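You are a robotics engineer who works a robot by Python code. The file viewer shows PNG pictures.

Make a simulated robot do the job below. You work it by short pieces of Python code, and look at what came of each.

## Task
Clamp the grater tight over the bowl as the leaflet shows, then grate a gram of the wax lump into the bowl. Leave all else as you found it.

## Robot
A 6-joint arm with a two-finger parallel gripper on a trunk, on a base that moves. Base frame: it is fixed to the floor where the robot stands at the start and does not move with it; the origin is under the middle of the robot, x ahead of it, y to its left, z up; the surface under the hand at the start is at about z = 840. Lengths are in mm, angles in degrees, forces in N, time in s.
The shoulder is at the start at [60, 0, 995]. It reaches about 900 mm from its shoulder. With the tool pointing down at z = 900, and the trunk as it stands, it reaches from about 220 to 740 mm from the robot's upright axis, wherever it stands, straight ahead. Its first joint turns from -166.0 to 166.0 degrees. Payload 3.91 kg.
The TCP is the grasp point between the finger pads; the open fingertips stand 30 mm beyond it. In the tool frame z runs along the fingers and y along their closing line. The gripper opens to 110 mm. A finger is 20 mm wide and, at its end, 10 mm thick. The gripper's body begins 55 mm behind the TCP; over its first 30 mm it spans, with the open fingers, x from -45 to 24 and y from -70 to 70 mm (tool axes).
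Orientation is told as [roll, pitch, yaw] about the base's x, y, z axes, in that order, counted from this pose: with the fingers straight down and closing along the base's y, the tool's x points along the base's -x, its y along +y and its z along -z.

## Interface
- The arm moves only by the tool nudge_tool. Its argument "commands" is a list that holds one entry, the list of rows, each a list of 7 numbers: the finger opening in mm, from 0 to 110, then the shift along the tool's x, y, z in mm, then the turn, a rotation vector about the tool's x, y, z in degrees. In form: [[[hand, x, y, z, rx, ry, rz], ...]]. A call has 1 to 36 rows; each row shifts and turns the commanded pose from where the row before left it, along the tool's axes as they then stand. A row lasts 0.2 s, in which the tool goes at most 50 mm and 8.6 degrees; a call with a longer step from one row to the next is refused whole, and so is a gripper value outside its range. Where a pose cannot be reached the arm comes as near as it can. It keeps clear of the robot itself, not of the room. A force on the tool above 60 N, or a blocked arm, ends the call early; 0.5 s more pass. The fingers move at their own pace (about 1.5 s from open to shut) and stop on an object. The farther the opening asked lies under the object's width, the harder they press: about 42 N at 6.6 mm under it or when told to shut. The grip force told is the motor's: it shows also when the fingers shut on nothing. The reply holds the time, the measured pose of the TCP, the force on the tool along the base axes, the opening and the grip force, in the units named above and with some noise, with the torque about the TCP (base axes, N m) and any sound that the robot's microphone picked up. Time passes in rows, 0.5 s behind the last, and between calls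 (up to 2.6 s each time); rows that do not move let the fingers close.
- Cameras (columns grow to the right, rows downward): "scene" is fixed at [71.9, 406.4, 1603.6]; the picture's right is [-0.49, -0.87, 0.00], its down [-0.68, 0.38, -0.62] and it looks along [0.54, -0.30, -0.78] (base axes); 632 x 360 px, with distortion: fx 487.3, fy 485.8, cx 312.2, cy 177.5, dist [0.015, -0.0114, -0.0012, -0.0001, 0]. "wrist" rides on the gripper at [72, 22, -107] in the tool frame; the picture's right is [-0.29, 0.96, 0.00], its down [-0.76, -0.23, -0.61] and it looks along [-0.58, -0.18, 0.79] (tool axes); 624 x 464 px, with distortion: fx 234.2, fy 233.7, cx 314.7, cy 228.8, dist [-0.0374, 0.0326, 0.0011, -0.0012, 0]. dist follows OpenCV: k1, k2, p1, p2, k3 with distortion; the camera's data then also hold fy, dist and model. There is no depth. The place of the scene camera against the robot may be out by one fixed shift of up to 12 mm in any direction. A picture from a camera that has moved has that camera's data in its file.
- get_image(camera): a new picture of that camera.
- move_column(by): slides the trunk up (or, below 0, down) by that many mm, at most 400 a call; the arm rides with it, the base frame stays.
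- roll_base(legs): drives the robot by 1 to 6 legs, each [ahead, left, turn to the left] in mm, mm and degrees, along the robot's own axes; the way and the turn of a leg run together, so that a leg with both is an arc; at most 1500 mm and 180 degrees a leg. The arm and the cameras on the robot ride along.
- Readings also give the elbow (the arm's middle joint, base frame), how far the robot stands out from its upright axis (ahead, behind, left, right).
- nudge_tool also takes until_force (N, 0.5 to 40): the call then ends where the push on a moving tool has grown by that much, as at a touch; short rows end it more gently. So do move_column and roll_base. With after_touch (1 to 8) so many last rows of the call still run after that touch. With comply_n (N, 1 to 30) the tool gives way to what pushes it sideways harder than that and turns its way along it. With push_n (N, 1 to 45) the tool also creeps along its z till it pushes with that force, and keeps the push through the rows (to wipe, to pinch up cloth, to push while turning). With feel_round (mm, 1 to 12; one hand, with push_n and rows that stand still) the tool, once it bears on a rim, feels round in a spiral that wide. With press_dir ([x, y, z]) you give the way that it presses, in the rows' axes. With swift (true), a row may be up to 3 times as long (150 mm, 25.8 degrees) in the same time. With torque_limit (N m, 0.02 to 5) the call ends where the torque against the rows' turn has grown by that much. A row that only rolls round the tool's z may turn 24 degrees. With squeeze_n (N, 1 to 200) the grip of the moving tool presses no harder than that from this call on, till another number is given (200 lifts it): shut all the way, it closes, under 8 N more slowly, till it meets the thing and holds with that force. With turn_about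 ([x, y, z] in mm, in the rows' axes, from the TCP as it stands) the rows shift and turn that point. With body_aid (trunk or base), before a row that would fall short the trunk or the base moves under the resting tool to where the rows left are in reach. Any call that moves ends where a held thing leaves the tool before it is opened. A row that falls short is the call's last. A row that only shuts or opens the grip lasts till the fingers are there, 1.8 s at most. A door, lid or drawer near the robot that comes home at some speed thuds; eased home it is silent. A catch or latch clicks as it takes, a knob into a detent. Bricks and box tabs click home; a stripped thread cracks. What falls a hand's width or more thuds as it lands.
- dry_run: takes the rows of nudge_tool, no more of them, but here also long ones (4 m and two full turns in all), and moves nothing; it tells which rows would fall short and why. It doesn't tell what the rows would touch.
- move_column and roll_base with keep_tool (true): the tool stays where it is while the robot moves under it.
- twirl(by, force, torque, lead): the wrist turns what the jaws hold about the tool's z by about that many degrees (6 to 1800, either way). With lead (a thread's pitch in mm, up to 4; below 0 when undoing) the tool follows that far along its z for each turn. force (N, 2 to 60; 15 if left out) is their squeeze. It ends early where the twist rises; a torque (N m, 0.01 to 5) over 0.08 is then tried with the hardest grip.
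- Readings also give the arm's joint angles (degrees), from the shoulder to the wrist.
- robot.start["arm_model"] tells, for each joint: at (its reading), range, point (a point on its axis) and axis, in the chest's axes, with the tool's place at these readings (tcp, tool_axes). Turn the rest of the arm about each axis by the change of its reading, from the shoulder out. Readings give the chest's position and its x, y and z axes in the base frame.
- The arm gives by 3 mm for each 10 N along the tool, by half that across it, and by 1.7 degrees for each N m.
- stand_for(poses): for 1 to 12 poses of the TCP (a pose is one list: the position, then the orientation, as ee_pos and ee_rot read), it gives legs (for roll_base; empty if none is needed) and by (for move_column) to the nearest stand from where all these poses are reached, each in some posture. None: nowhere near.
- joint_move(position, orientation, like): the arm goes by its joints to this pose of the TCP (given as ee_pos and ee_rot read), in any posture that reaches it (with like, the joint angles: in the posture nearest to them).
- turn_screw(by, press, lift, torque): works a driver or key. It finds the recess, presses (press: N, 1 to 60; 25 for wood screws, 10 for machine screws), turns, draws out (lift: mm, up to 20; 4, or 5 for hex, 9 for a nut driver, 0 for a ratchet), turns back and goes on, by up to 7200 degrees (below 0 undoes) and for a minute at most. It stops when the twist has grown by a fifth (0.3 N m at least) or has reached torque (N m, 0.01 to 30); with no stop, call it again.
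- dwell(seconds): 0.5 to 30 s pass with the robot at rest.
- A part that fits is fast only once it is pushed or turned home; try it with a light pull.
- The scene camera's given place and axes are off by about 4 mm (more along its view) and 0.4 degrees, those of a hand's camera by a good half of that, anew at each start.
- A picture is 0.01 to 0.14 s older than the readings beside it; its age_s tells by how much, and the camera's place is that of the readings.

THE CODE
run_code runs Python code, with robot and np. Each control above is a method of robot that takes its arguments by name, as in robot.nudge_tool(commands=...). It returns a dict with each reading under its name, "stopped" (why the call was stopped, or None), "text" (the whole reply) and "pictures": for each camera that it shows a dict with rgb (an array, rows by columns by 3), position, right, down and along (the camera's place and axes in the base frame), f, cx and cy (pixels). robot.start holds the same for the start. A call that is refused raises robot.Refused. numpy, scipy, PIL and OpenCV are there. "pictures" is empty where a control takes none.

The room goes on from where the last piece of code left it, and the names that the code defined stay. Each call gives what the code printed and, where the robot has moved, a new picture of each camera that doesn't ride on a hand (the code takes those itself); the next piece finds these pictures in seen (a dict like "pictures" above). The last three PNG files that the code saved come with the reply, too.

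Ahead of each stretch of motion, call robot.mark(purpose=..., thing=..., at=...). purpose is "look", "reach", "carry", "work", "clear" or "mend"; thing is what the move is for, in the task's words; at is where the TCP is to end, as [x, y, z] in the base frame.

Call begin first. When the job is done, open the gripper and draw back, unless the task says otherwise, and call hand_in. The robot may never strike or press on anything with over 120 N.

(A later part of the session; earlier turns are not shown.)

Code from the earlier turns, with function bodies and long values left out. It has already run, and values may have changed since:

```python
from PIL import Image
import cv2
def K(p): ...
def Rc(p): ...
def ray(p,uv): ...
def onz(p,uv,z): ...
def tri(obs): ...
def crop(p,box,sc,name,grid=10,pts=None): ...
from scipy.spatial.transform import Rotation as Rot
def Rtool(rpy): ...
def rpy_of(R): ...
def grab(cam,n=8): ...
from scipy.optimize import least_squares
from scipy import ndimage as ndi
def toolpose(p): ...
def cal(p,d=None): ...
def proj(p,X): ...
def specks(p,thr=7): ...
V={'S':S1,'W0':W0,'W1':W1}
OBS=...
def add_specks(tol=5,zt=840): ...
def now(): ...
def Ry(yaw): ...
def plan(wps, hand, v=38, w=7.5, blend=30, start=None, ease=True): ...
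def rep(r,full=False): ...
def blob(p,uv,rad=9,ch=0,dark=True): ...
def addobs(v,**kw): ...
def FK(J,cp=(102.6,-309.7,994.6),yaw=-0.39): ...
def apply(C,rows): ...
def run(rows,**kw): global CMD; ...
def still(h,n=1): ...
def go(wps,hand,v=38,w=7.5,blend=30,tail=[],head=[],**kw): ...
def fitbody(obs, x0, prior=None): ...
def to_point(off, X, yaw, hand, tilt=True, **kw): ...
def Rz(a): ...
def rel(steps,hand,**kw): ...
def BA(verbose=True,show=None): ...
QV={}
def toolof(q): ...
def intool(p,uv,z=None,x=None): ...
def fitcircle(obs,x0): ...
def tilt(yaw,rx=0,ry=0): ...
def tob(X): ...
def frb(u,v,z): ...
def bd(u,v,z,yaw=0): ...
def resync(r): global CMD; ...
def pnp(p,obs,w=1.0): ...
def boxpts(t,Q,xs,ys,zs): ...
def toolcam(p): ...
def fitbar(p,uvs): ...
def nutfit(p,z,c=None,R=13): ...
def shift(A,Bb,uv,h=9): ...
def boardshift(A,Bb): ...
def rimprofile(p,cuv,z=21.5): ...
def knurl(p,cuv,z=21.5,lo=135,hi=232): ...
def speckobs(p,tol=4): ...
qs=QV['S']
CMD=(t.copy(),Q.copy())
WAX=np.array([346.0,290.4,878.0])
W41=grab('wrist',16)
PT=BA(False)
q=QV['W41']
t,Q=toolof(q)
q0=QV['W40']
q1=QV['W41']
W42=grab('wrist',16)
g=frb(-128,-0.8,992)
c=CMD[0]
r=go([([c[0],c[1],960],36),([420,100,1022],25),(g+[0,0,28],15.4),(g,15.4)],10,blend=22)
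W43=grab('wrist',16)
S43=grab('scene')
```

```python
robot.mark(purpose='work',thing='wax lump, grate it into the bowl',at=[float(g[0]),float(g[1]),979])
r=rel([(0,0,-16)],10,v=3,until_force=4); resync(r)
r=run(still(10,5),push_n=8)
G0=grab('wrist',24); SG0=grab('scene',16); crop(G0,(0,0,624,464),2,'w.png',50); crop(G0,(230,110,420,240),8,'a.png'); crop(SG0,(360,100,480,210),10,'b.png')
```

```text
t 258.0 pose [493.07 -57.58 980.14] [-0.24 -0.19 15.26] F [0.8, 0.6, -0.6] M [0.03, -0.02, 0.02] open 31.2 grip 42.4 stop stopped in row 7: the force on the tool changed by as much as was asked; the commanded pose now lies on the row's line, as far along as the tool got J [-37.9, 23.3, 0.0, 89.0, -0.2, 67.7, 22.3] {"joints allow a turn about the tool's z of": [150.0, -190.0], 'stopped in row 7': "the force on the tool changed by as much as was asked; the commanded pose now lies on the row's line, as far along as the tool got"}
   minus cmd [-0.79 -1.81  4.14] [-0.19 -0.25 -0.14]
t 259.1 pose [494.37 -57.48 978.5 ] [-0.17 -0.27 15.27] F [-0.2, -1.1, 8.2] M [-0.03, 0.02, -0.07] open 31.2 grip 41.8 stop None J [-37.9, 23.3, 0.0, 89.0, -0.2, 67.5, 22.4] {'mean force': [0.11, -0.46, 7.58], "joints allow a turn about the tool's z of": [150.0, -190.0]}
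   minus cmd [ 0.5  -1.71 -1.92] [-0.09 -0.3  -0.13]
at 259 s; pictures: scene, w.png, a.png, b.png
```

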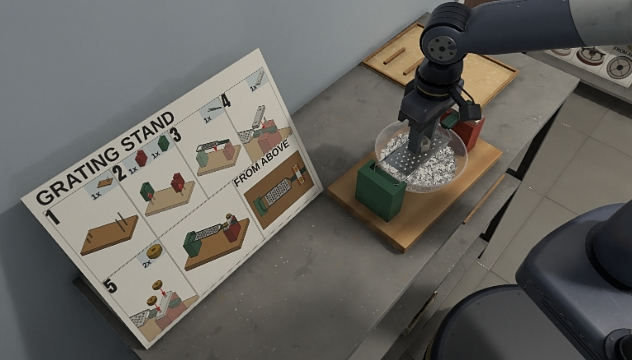

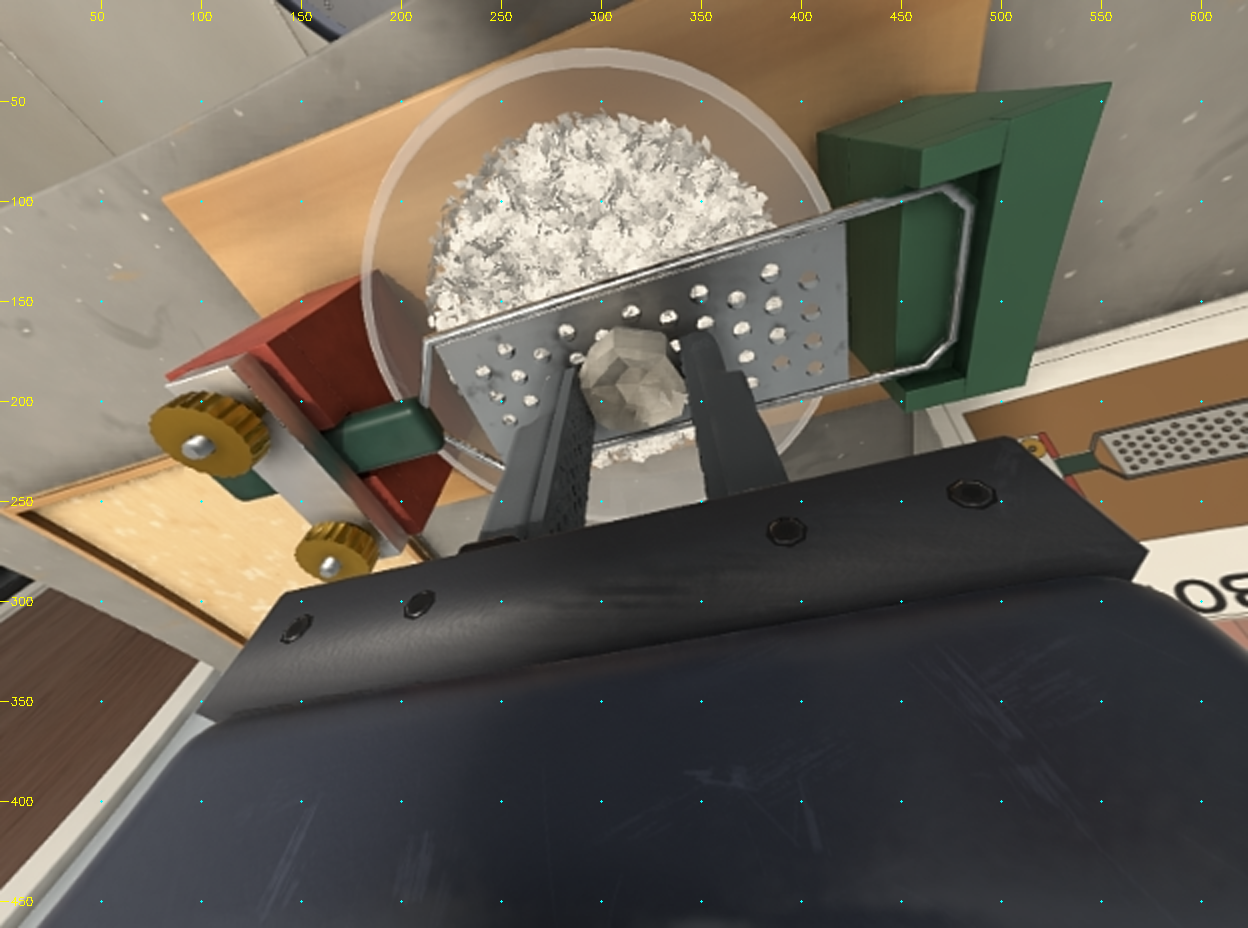

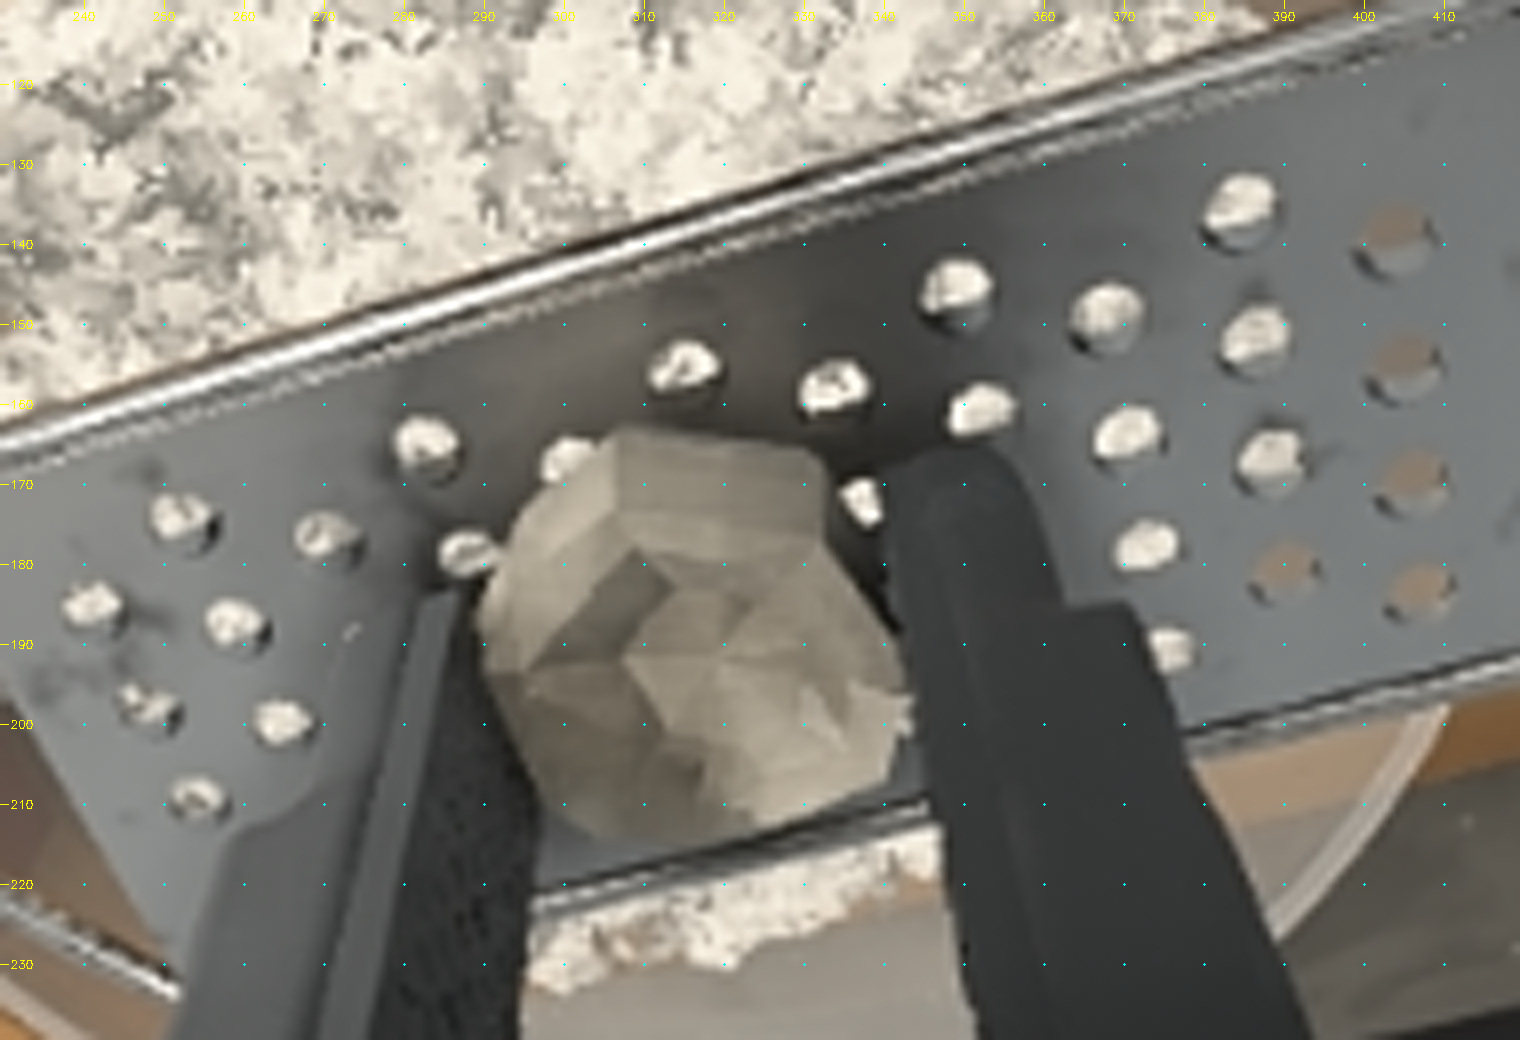

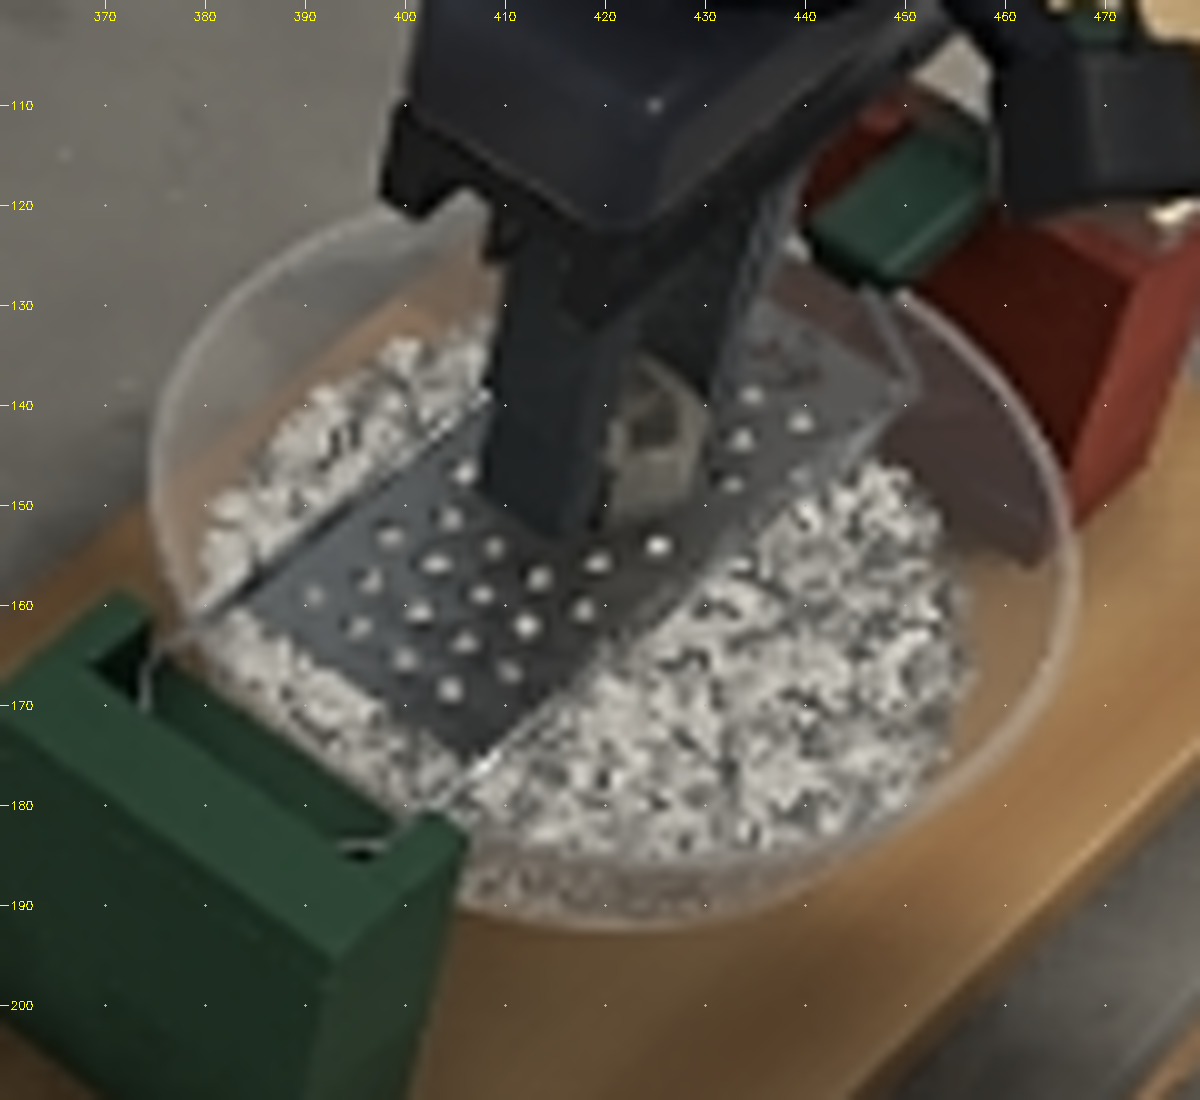

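```python
def strokes(n,A=35,per=10):
    y=A*np.sin(2*np.pi*np.arange(n*per+1)/per)
    return [[10,0,float(d),0,0,0,0] for d in np.diff(y)]
r=run(strokes(2,35,12),push_n=8); print(r['text'])
G1=grab('wrist',24); SG1=grab('scene',16); crop(G1,(0,0,624,464),2,'w.png',50); crop(G1,(230,110,420,240),8,'a.png'); crop(SG1,(360,100,480,210),10,'b.png'); boardshift(SG0,SG1)
```

```text
t 264.4 pose [493.31 -58.82 979.91] [-0.46 -0.1  15.25] F [0.1, -3.6, 8.5] M [-0.04, 0.01, 0.02] open 29.9 grip 41.9 stop None J [-38.0, 23.3, 0.0, 89.1, -0.4, 67.7, 22.6] {"joints allow a turn about the tool's z of": [150.0, -190.0]}
   minus cmd [-0.56 -3.05 -0.5 ] [-0.42 -0.22 -0.15]
clock: 264.4
ee_pos: [492.2, -57.6, 980.8]
ee_rot: [-0.4, -0.2, 15.3]
contact_force: [0.1, -3.6, 8.5]
moment: [-0.04, 0.01, 0.02]
opening: 29.9
grasp_force: 41.9
joint angles: [-38.0, 23.3, 0.0, 89.1, -0.4, 67.7, 22.6]
elbow: [254.7, -238.1, 1341.3]
joints allow a turn about the tool's z of: [150.0, -190.0]
trunk travel left (down, up): [-435.0, 155.0]
robot x, y, heading: [103.2, -310.3, -0.3]
stands out: [442.0, 296.0, 317.0, 296.0]
chest position: [103.5, -310.4, 994.5]
chest axes: [[1.0, -0.0069, -0.0002], [0.0069, 1.0, -0.0006], [0.0002, 0.0006, 1.0]]
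[array([-0.03, -0.04], dtype=float32), array([-0.01, -0.03], dtype=float32), array([0.02, 0.39], dtype=float32), array([ 0.04, -0.06], dtype=float32)]
at 264 s; pictures: scene, w.png, a.png, b.png
```

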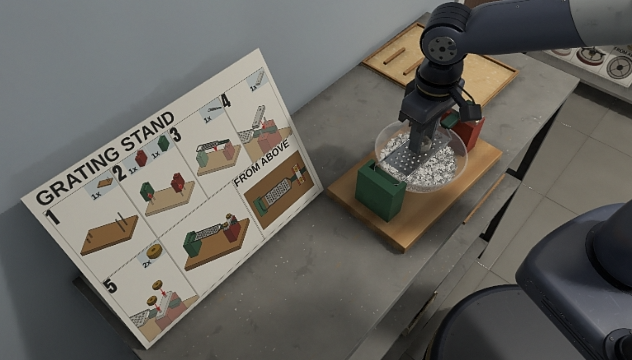

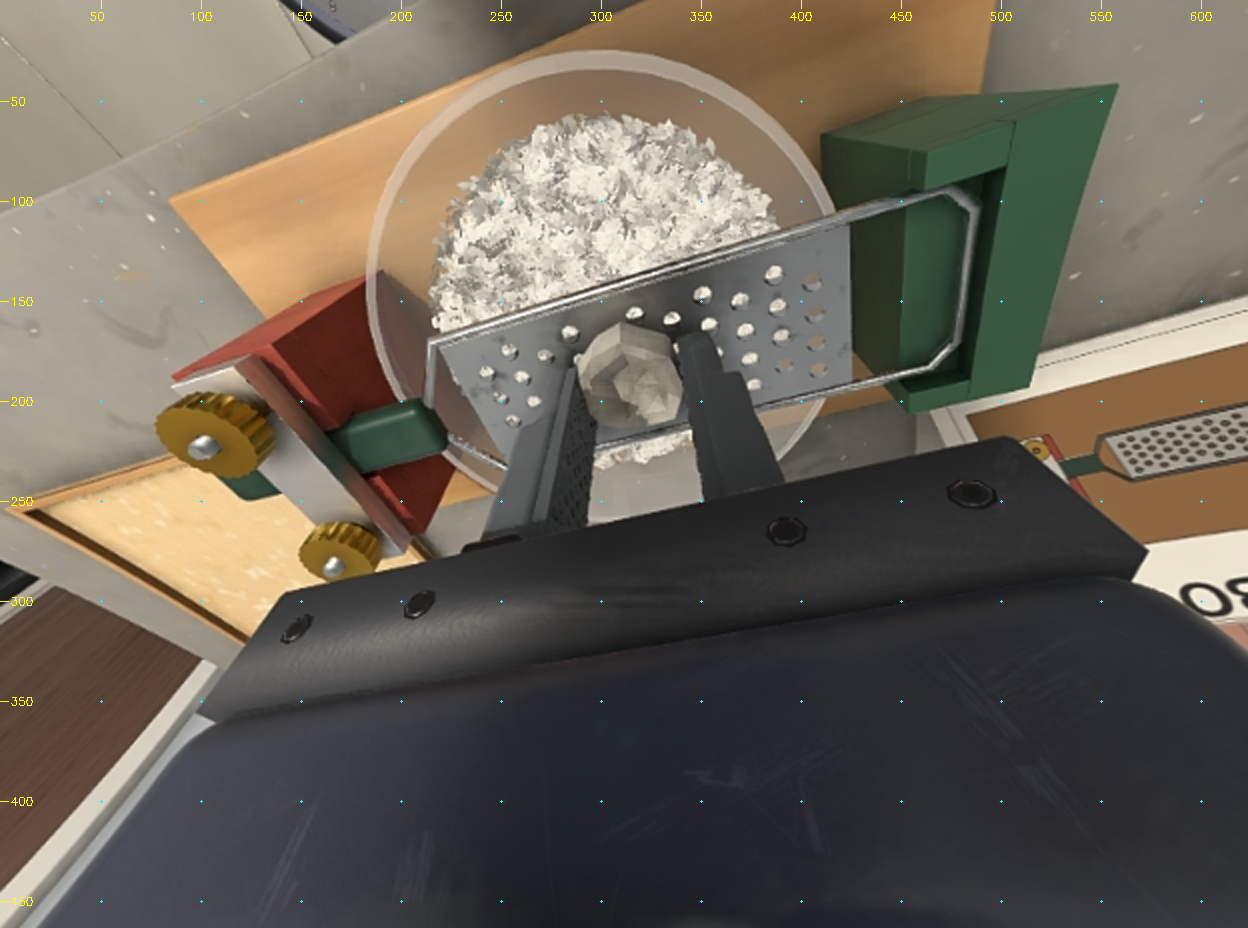

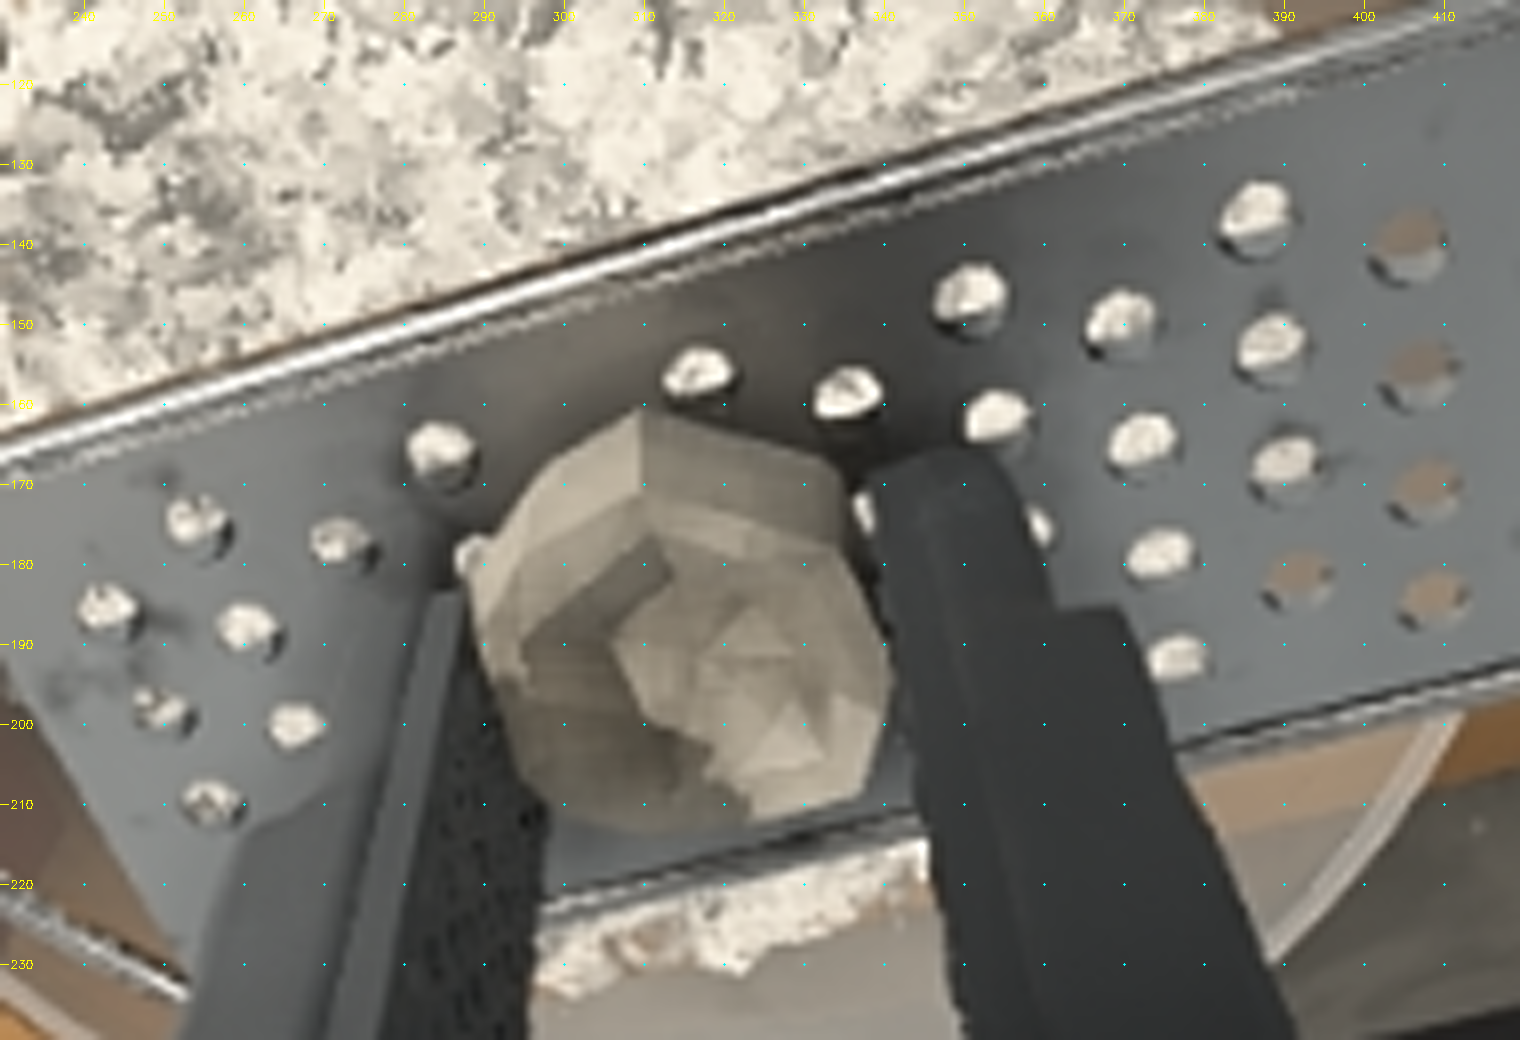

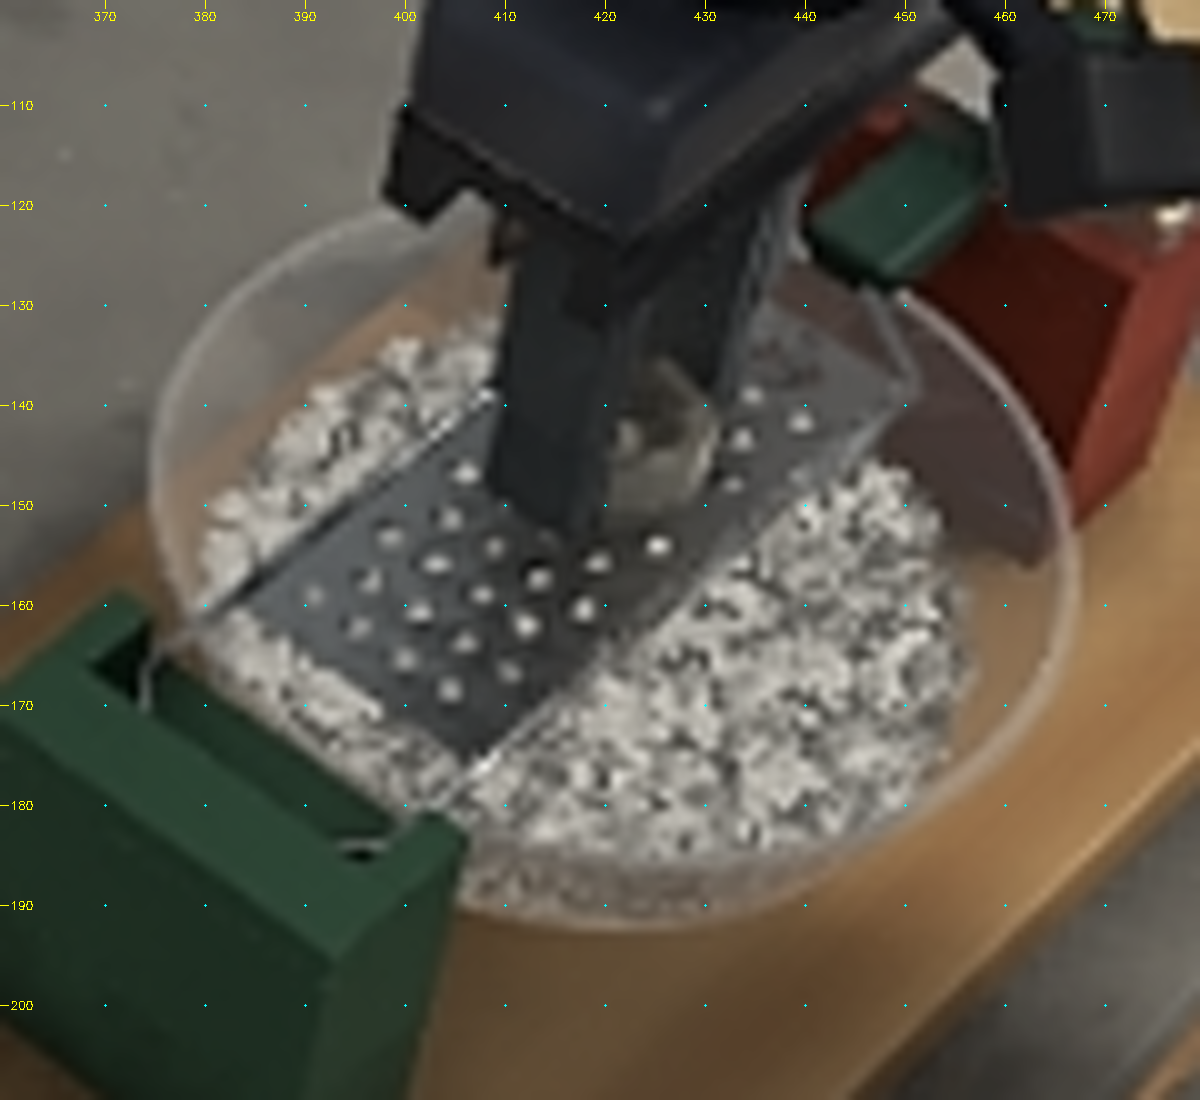

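```python
def gray(p): return p['rgb'].astype(np.float32).mean(2)
def hp(g,s=4): return ndi.gaussian_filter(g,0.6)-ndi.gaussian_filter(g,s)
def track(A,Bb,uv,guess=None,h=7,s=6):
    a=hp(gray(A)); b=hp(gray(Bb)); x,y=int(round(uv[0])),int(round(uv[1])); gx,gy=(x,y) if guess is None else (int(round(guess[0])),int(round(guess[1])))
    T=a[y-h:y+h+1,x-h:x+h+1]; I=b[gy-h-s:gy+h+s+1,gx-h-s:gx+h+s+1]
    m=cv2.matchTemplate(I,T,cv2.TM_CCOEFF_NORMED); j,i=np.unravel_index(m.argmax(),m.shape); M=np.float32([[1,0,i],[0,1,j]])
    try: cc,M=cv2.findTransformECC(T,I,M,cv2.MOTION_TRANSLATION,(3,60,1e-5),None,1)
    except cv2.error: return None,0
    return np.array(uv)+M[:,2]-s+[gx-x,gy-y],cc
HO=[(241.3,186),(252.5,175),(259.3,188),(248.3,198.5),(265,200),(254.3,209.7),(270.7,177),(283,165.7),(315,155.7),(333.8,158.7),(349,146.5),(367.8,149.5),(384.6,136),(404,139.7),(386.3,152.3),(405,156),(370.4,164.3),(388.5,167.3),(406,170.3),(373,178),(390.2,181.3),(406.7,184)]
qt=toolcam(G0); Z0=36.0
HX=np.array([intool(G0,uv,z=Z0) for uv in HO])
def platepose(G):
    tr=[track(G0,G,uv) for uv in HO]; ok=[i for i,(u,c) in enumerate(tr) if c>0.75]
    U_=np.array([tr[i][0] for i in ok]); c=np.array([0,0,Z0])
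    def res(x): return np.r_[(proj(qt,(HX[ok]-c)@Rot.from_rotvec(np.radians(x[3:])).as_matrix().T+c+x[:3])-U_).ravel()/0.15,x[3:]/0.3]
    s=least_squares(res,np.zeros(6),loss='soft_l1'); return s.x,len(ok),s.fun[:-3].std()*.15,np.sqrt(np.linalg.inv(s.jac.T@s.jac)[2,2])
print(platepose(G1))
def sdiff(A,Bb,name):
    a=gray(A); b=gray(Bb); b*=np.median(a[150:200,400:460]/b[150:200,400:460]); d=np.clip(128+4*(b-a),0,255).astype(np.uint8)
    crop({'rgb':np.dstack([d]*3)},(340,90,510,240),7,name)
sdiff(SG0,SG1,'a.png'); sdiff(S43,SG0,'b.png')
```

```text
(array([-0.73,  0.93, -0.14, -0.23,  0.02,  0.  ]), 22, np.float64(0.08813244144869196), np.float64(0.08761982333574947))
at 264 s; pictures: a.png, b.png
```

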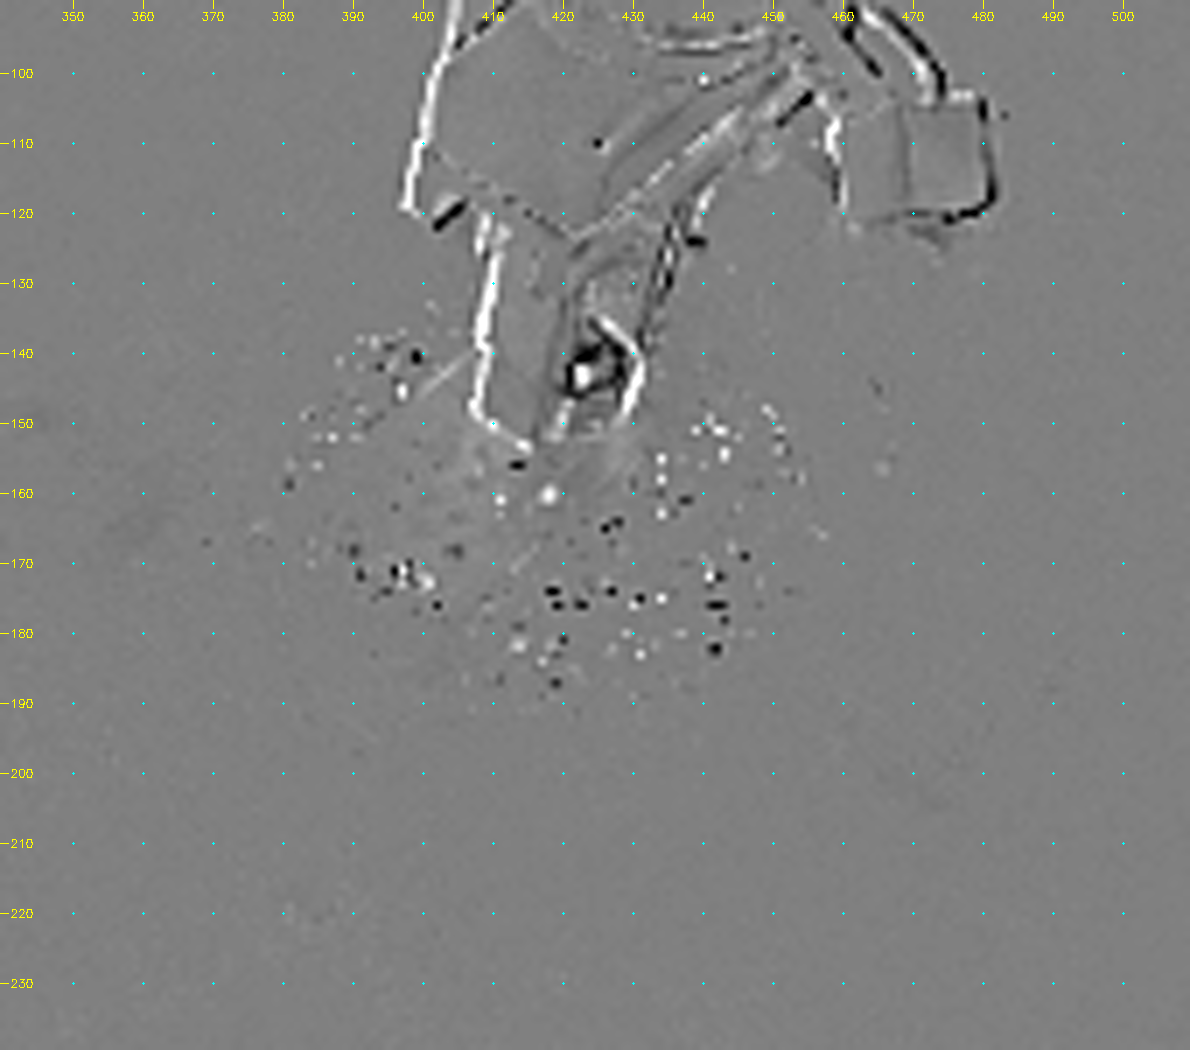

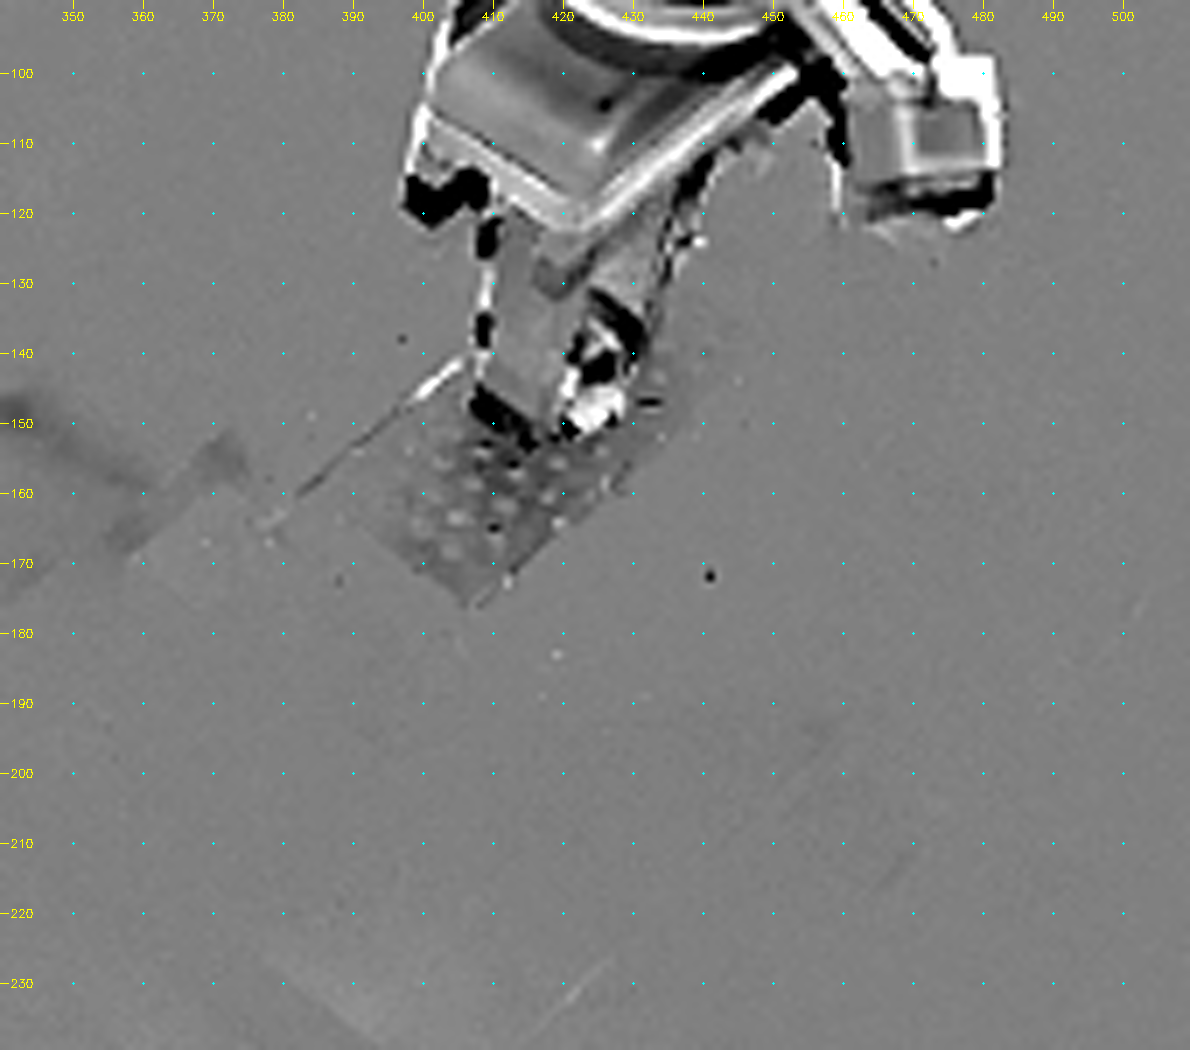

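```python
def grate(n,A=36,per=10,push=8):
    h=per//2; half=np.diff(-A*np.cos(np.pi*np.arange(h+1)/h)); q4=np.diff(A*(1-np.cos(np.pi*np.arange(4)/3))/2)
    segs=[q4]+[half*(-1 if i%2==0 else 1) for i in range(2*n-1)]+[q4]; rows=[]
    for i,s_ in enumerate(segs):
        rows+=[[10,0,float(d),0,0,0,0] for d in s_]
        if i==len(segs)-1 or len(rows)+len(segs[i+1])>36:
            r=run(rows,push_n=push); rows=[]
            if r['stopped'] or not 26<r['opening']<34: break
    return r
r=grate(7)
G2=grab('wrist',24); SG2=grab('scene',16); print(platepose(G2)); crop(G2,(0,0,624,464),2,'w.png',50); crop(G2,(230,110,420,240),8,'a.png'); sdiff(SG1,SG2,'b.png'); boardshift(SG0,SG2)
```

```text
t 271.3 pose [483.67 -24.92 978.66] [-0.67 -0.08 15.16] F [1.1, -5.2, 8.2] M [-0.14, -0.05, 0.01] open 29.9 grip 41.9 stop None J [-42.4, 25.4, 0.0, 86.1, -0.5, 68.6, 27.0] {"joints allow a turn about the tool's z of": [140.0, -200.0]}
   minus cmd [-0.63 -3.85 -1.76] [-0.63 -0.25 -0.24]
t 278.7 pose [501.61 -90.75 979.41] [ 0.03 -0.18 15.31] F [-1.1, 2.5, 8.8] M [0.15, 0.04, -0.04] open 29.9 grip 42.1 stop None J [-33.3, 21.6, 0.0, 91.5, 0.1, 66.7, 17.6] {"joints allow a turn about the tool's z of": [150.0, -190.0]}
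   minus cmd [-1.81 -0.27 -1.  ] [ 0.07 -0.16 -0.09]
t 279.7 pose [492.56 -58.93 979.43] [-0.26 -0.18 15.25] F [1.5, -3.1, 9.1] M [-0.06, -0.03, -0.03] open 29.9 grip 41.9 stop None J [-38.0, 23.3, 0.0, 89.2, -0.4, 67.5, 22.5] {"joints allow a turn about the tool's z of": [150.0, -190.0]}
   minus cmd [-1.3  -3.16 -0.99] [-0.2  -0.24 -0.15]
(array([-0.79,  1.36, -0.6 , -0.26,  0.05, -0.04]), 22, np.float64(0.09739910675573789), np.float64(0.08363372224826436))
[array([-0.02, -0.05], dtype=float32), array([-0.02, -0.03], dtype=float32), array([0.07, 0.68], dtype=float32), array([ 0.02, -0.06], dtype=float32)]
at 280 s; pictures: scene, w.png, a.png, b.png
```

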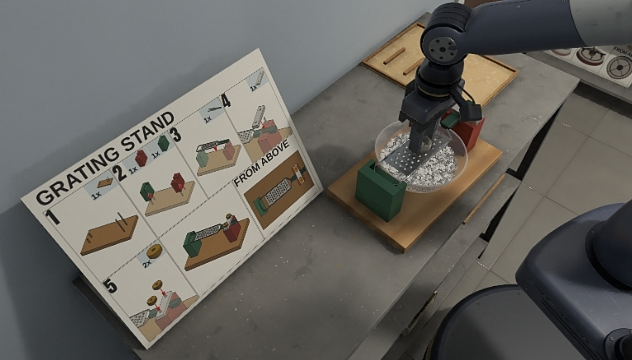

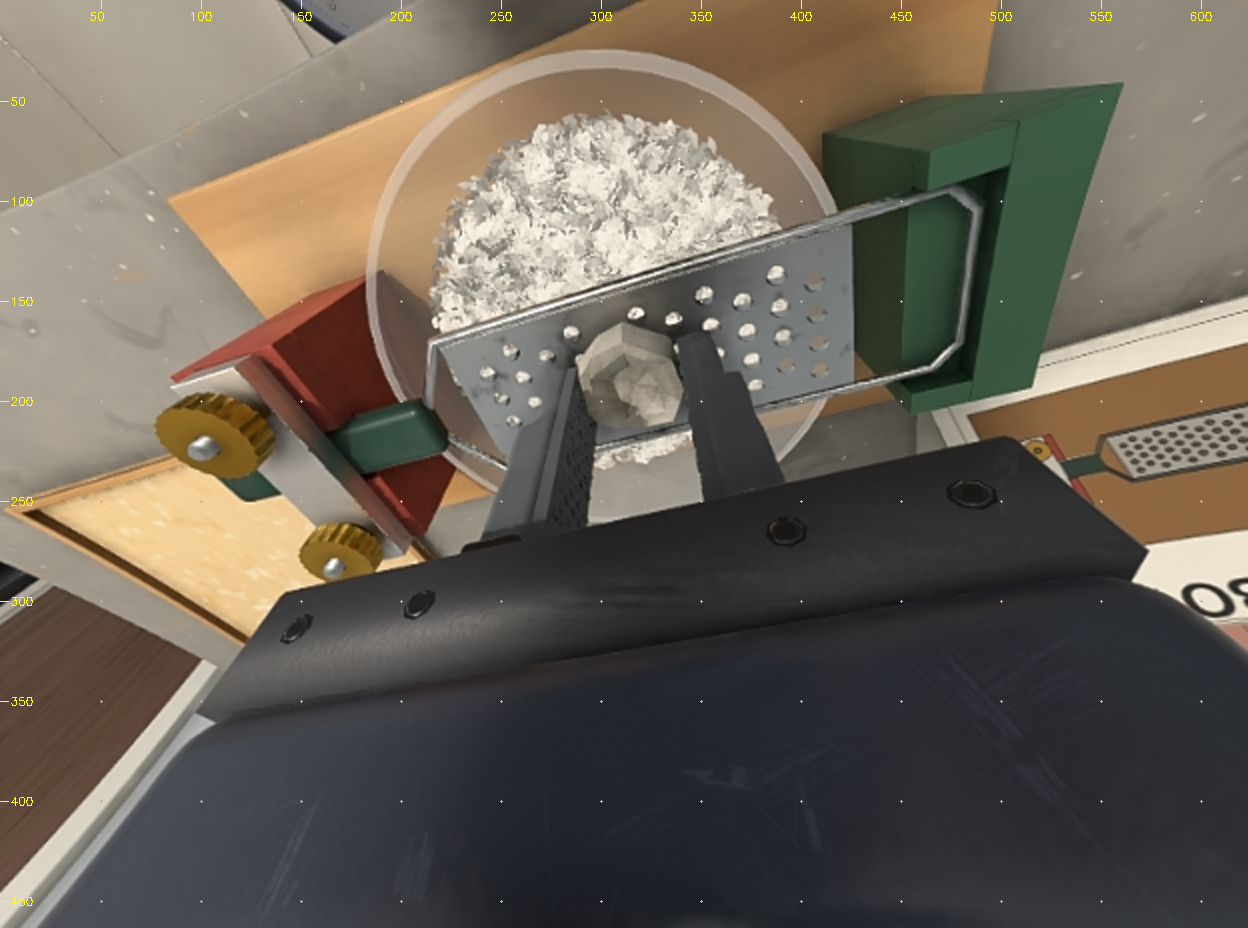

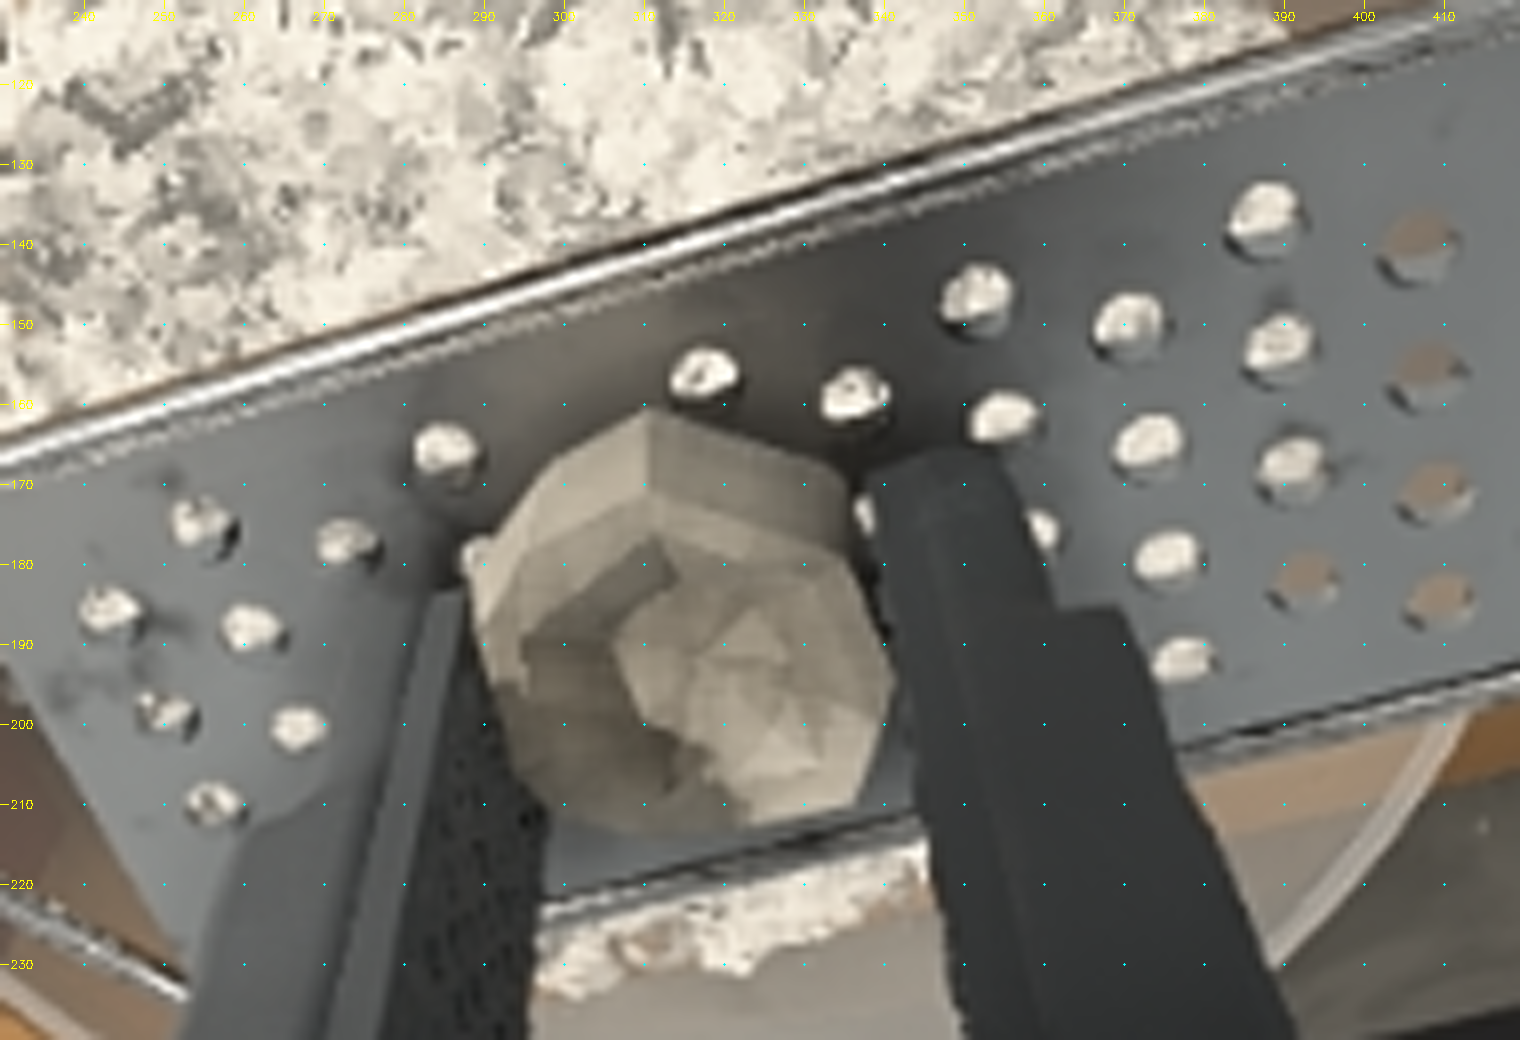

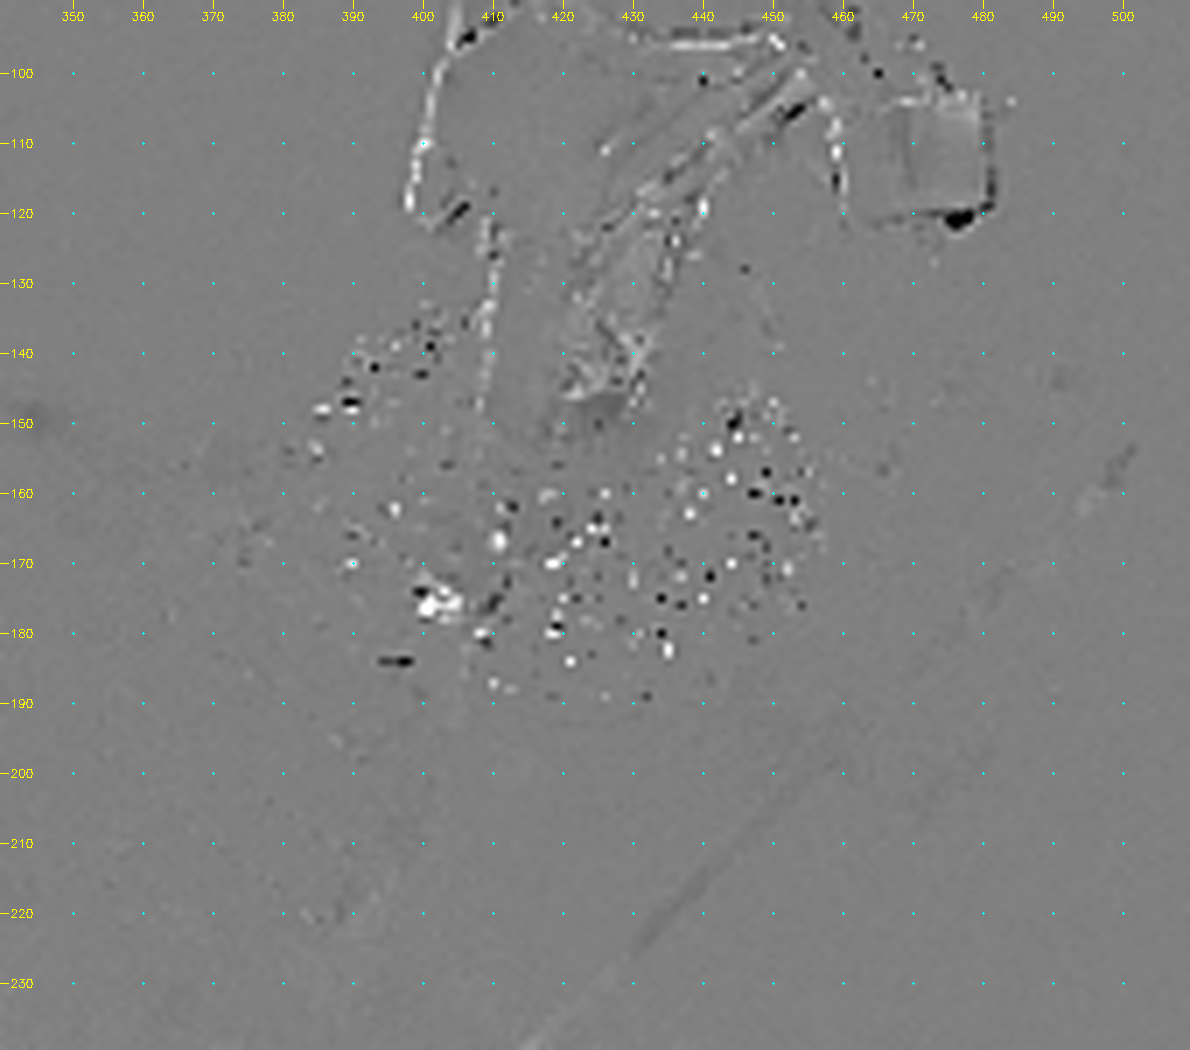

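```python
def edge(G,a,b,w=2.2,sign=0,n=40):
    g=gray(G); a=np.array(a,float); b=np.array(b,float); d=(b-a)/np.linalg.norm(b-a); nn=np.array([-d[1],d[0]])
    for it in range(3):
        ts=np.linspace(0,1,n); ss=np.arange(-w,w+.01,0.1); P_=[]
        for t_ in ts:
            X=a+t_*(b-a)+np.outer(ss,nn); v=ndi.map_coordinates(g,[X[:,1],X[:,0]],order=3); gr=np.gradient(v); gr=np.abs(gr) if sign==0 else np.clip(sign*gr,0,None)
            ww=np.clip(gr-0.4*gr.max(),0,None); P_.append((ww*ss).sum()/max(ww.sum(),1e-9))
        k=np.polyfit(ts,P_,1); a,b=a+nn*k[1],b+nn*(k[0]+k[1])
    return a,b
def face(G,bot,top):
    out=[]
    for (a,b),(c,d) in zip(bot,top):
        a,b=edge(G,a,b); c,d=edge(G,c,d); xm=(a[0]+b[0])/2
        yb=np.interp(xm,[a[0],b[0]],[a[1],b[1]]); yt=np.interp(xm,[c[0],d[0]],[c[1],d[1]]); out.append((round(yb,2),round(yt,2),round(yt-yb,2)))
    return out
BOT=[((313,161.3),(329,166.3)),((300,166.5),(308,162))]; TOP=[((313,171.7),(329,177)),((300,176),(308,172))]
print(face(G0,[((310,163),(327,165.3))],[((310,173.7),(327,176.5))]))
for G in (G1,G2): print(face(G,BOT,TOP),[edge(G,(307,213),(314,213.5))[0]],edge(G,(324,212.3),(334,210.3)))
for uv in [(311,177),(296,190),(313,182)]: print(track(G1,G2,uv,h=5,s=3)[0]-uv)
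def side(L,box,sc,name):
    x0,y0,x1,y1=box; Image.fromarray(np.hstack([cv2.resize(p['rgb'][y0:y1,x0:x1],None,fx=sc,fy=sc,interpolation=cv2.INTER_CUBIC) for p in L])).save(name)
side([SG0,SG1,SG2],(380,150,425,192),14,'a.png'); side([G1,G2],(280,152,348,220),13,'b.png')
print(tob(onz(qs,(402,176),900)),tob(onz(qs,(402,176),890)))
```

```text
[(np.float64(164.2), np.float64(174.7), np.float64(10.5))]
[(np.float64(163.5), np.float64(174.1), np.float64(10.6)), (np.float64(164.0), np.float64(173.85), np.float64(9.85))] [array([306.98, 213.29])] (array([324.07, 212.63]), array([333.98, 210.19]))
[(np.float64(163.53), np.float64(174.36), np.float64(10.83)), (np.float64(164.19), np.float64(174.03), np.float64(9.84))] [array([307.03, 212.51])] (array([324.09, 212.77]), array([334.1 , 210.82]))
[0.45 0.19]
[-0.12  0.38]
[0.29 0.12]
[-170.24   -4.73  900.  ] [-162.82   -0.72  890.  ]
at 280 s; pictures: a.png, b.png
```

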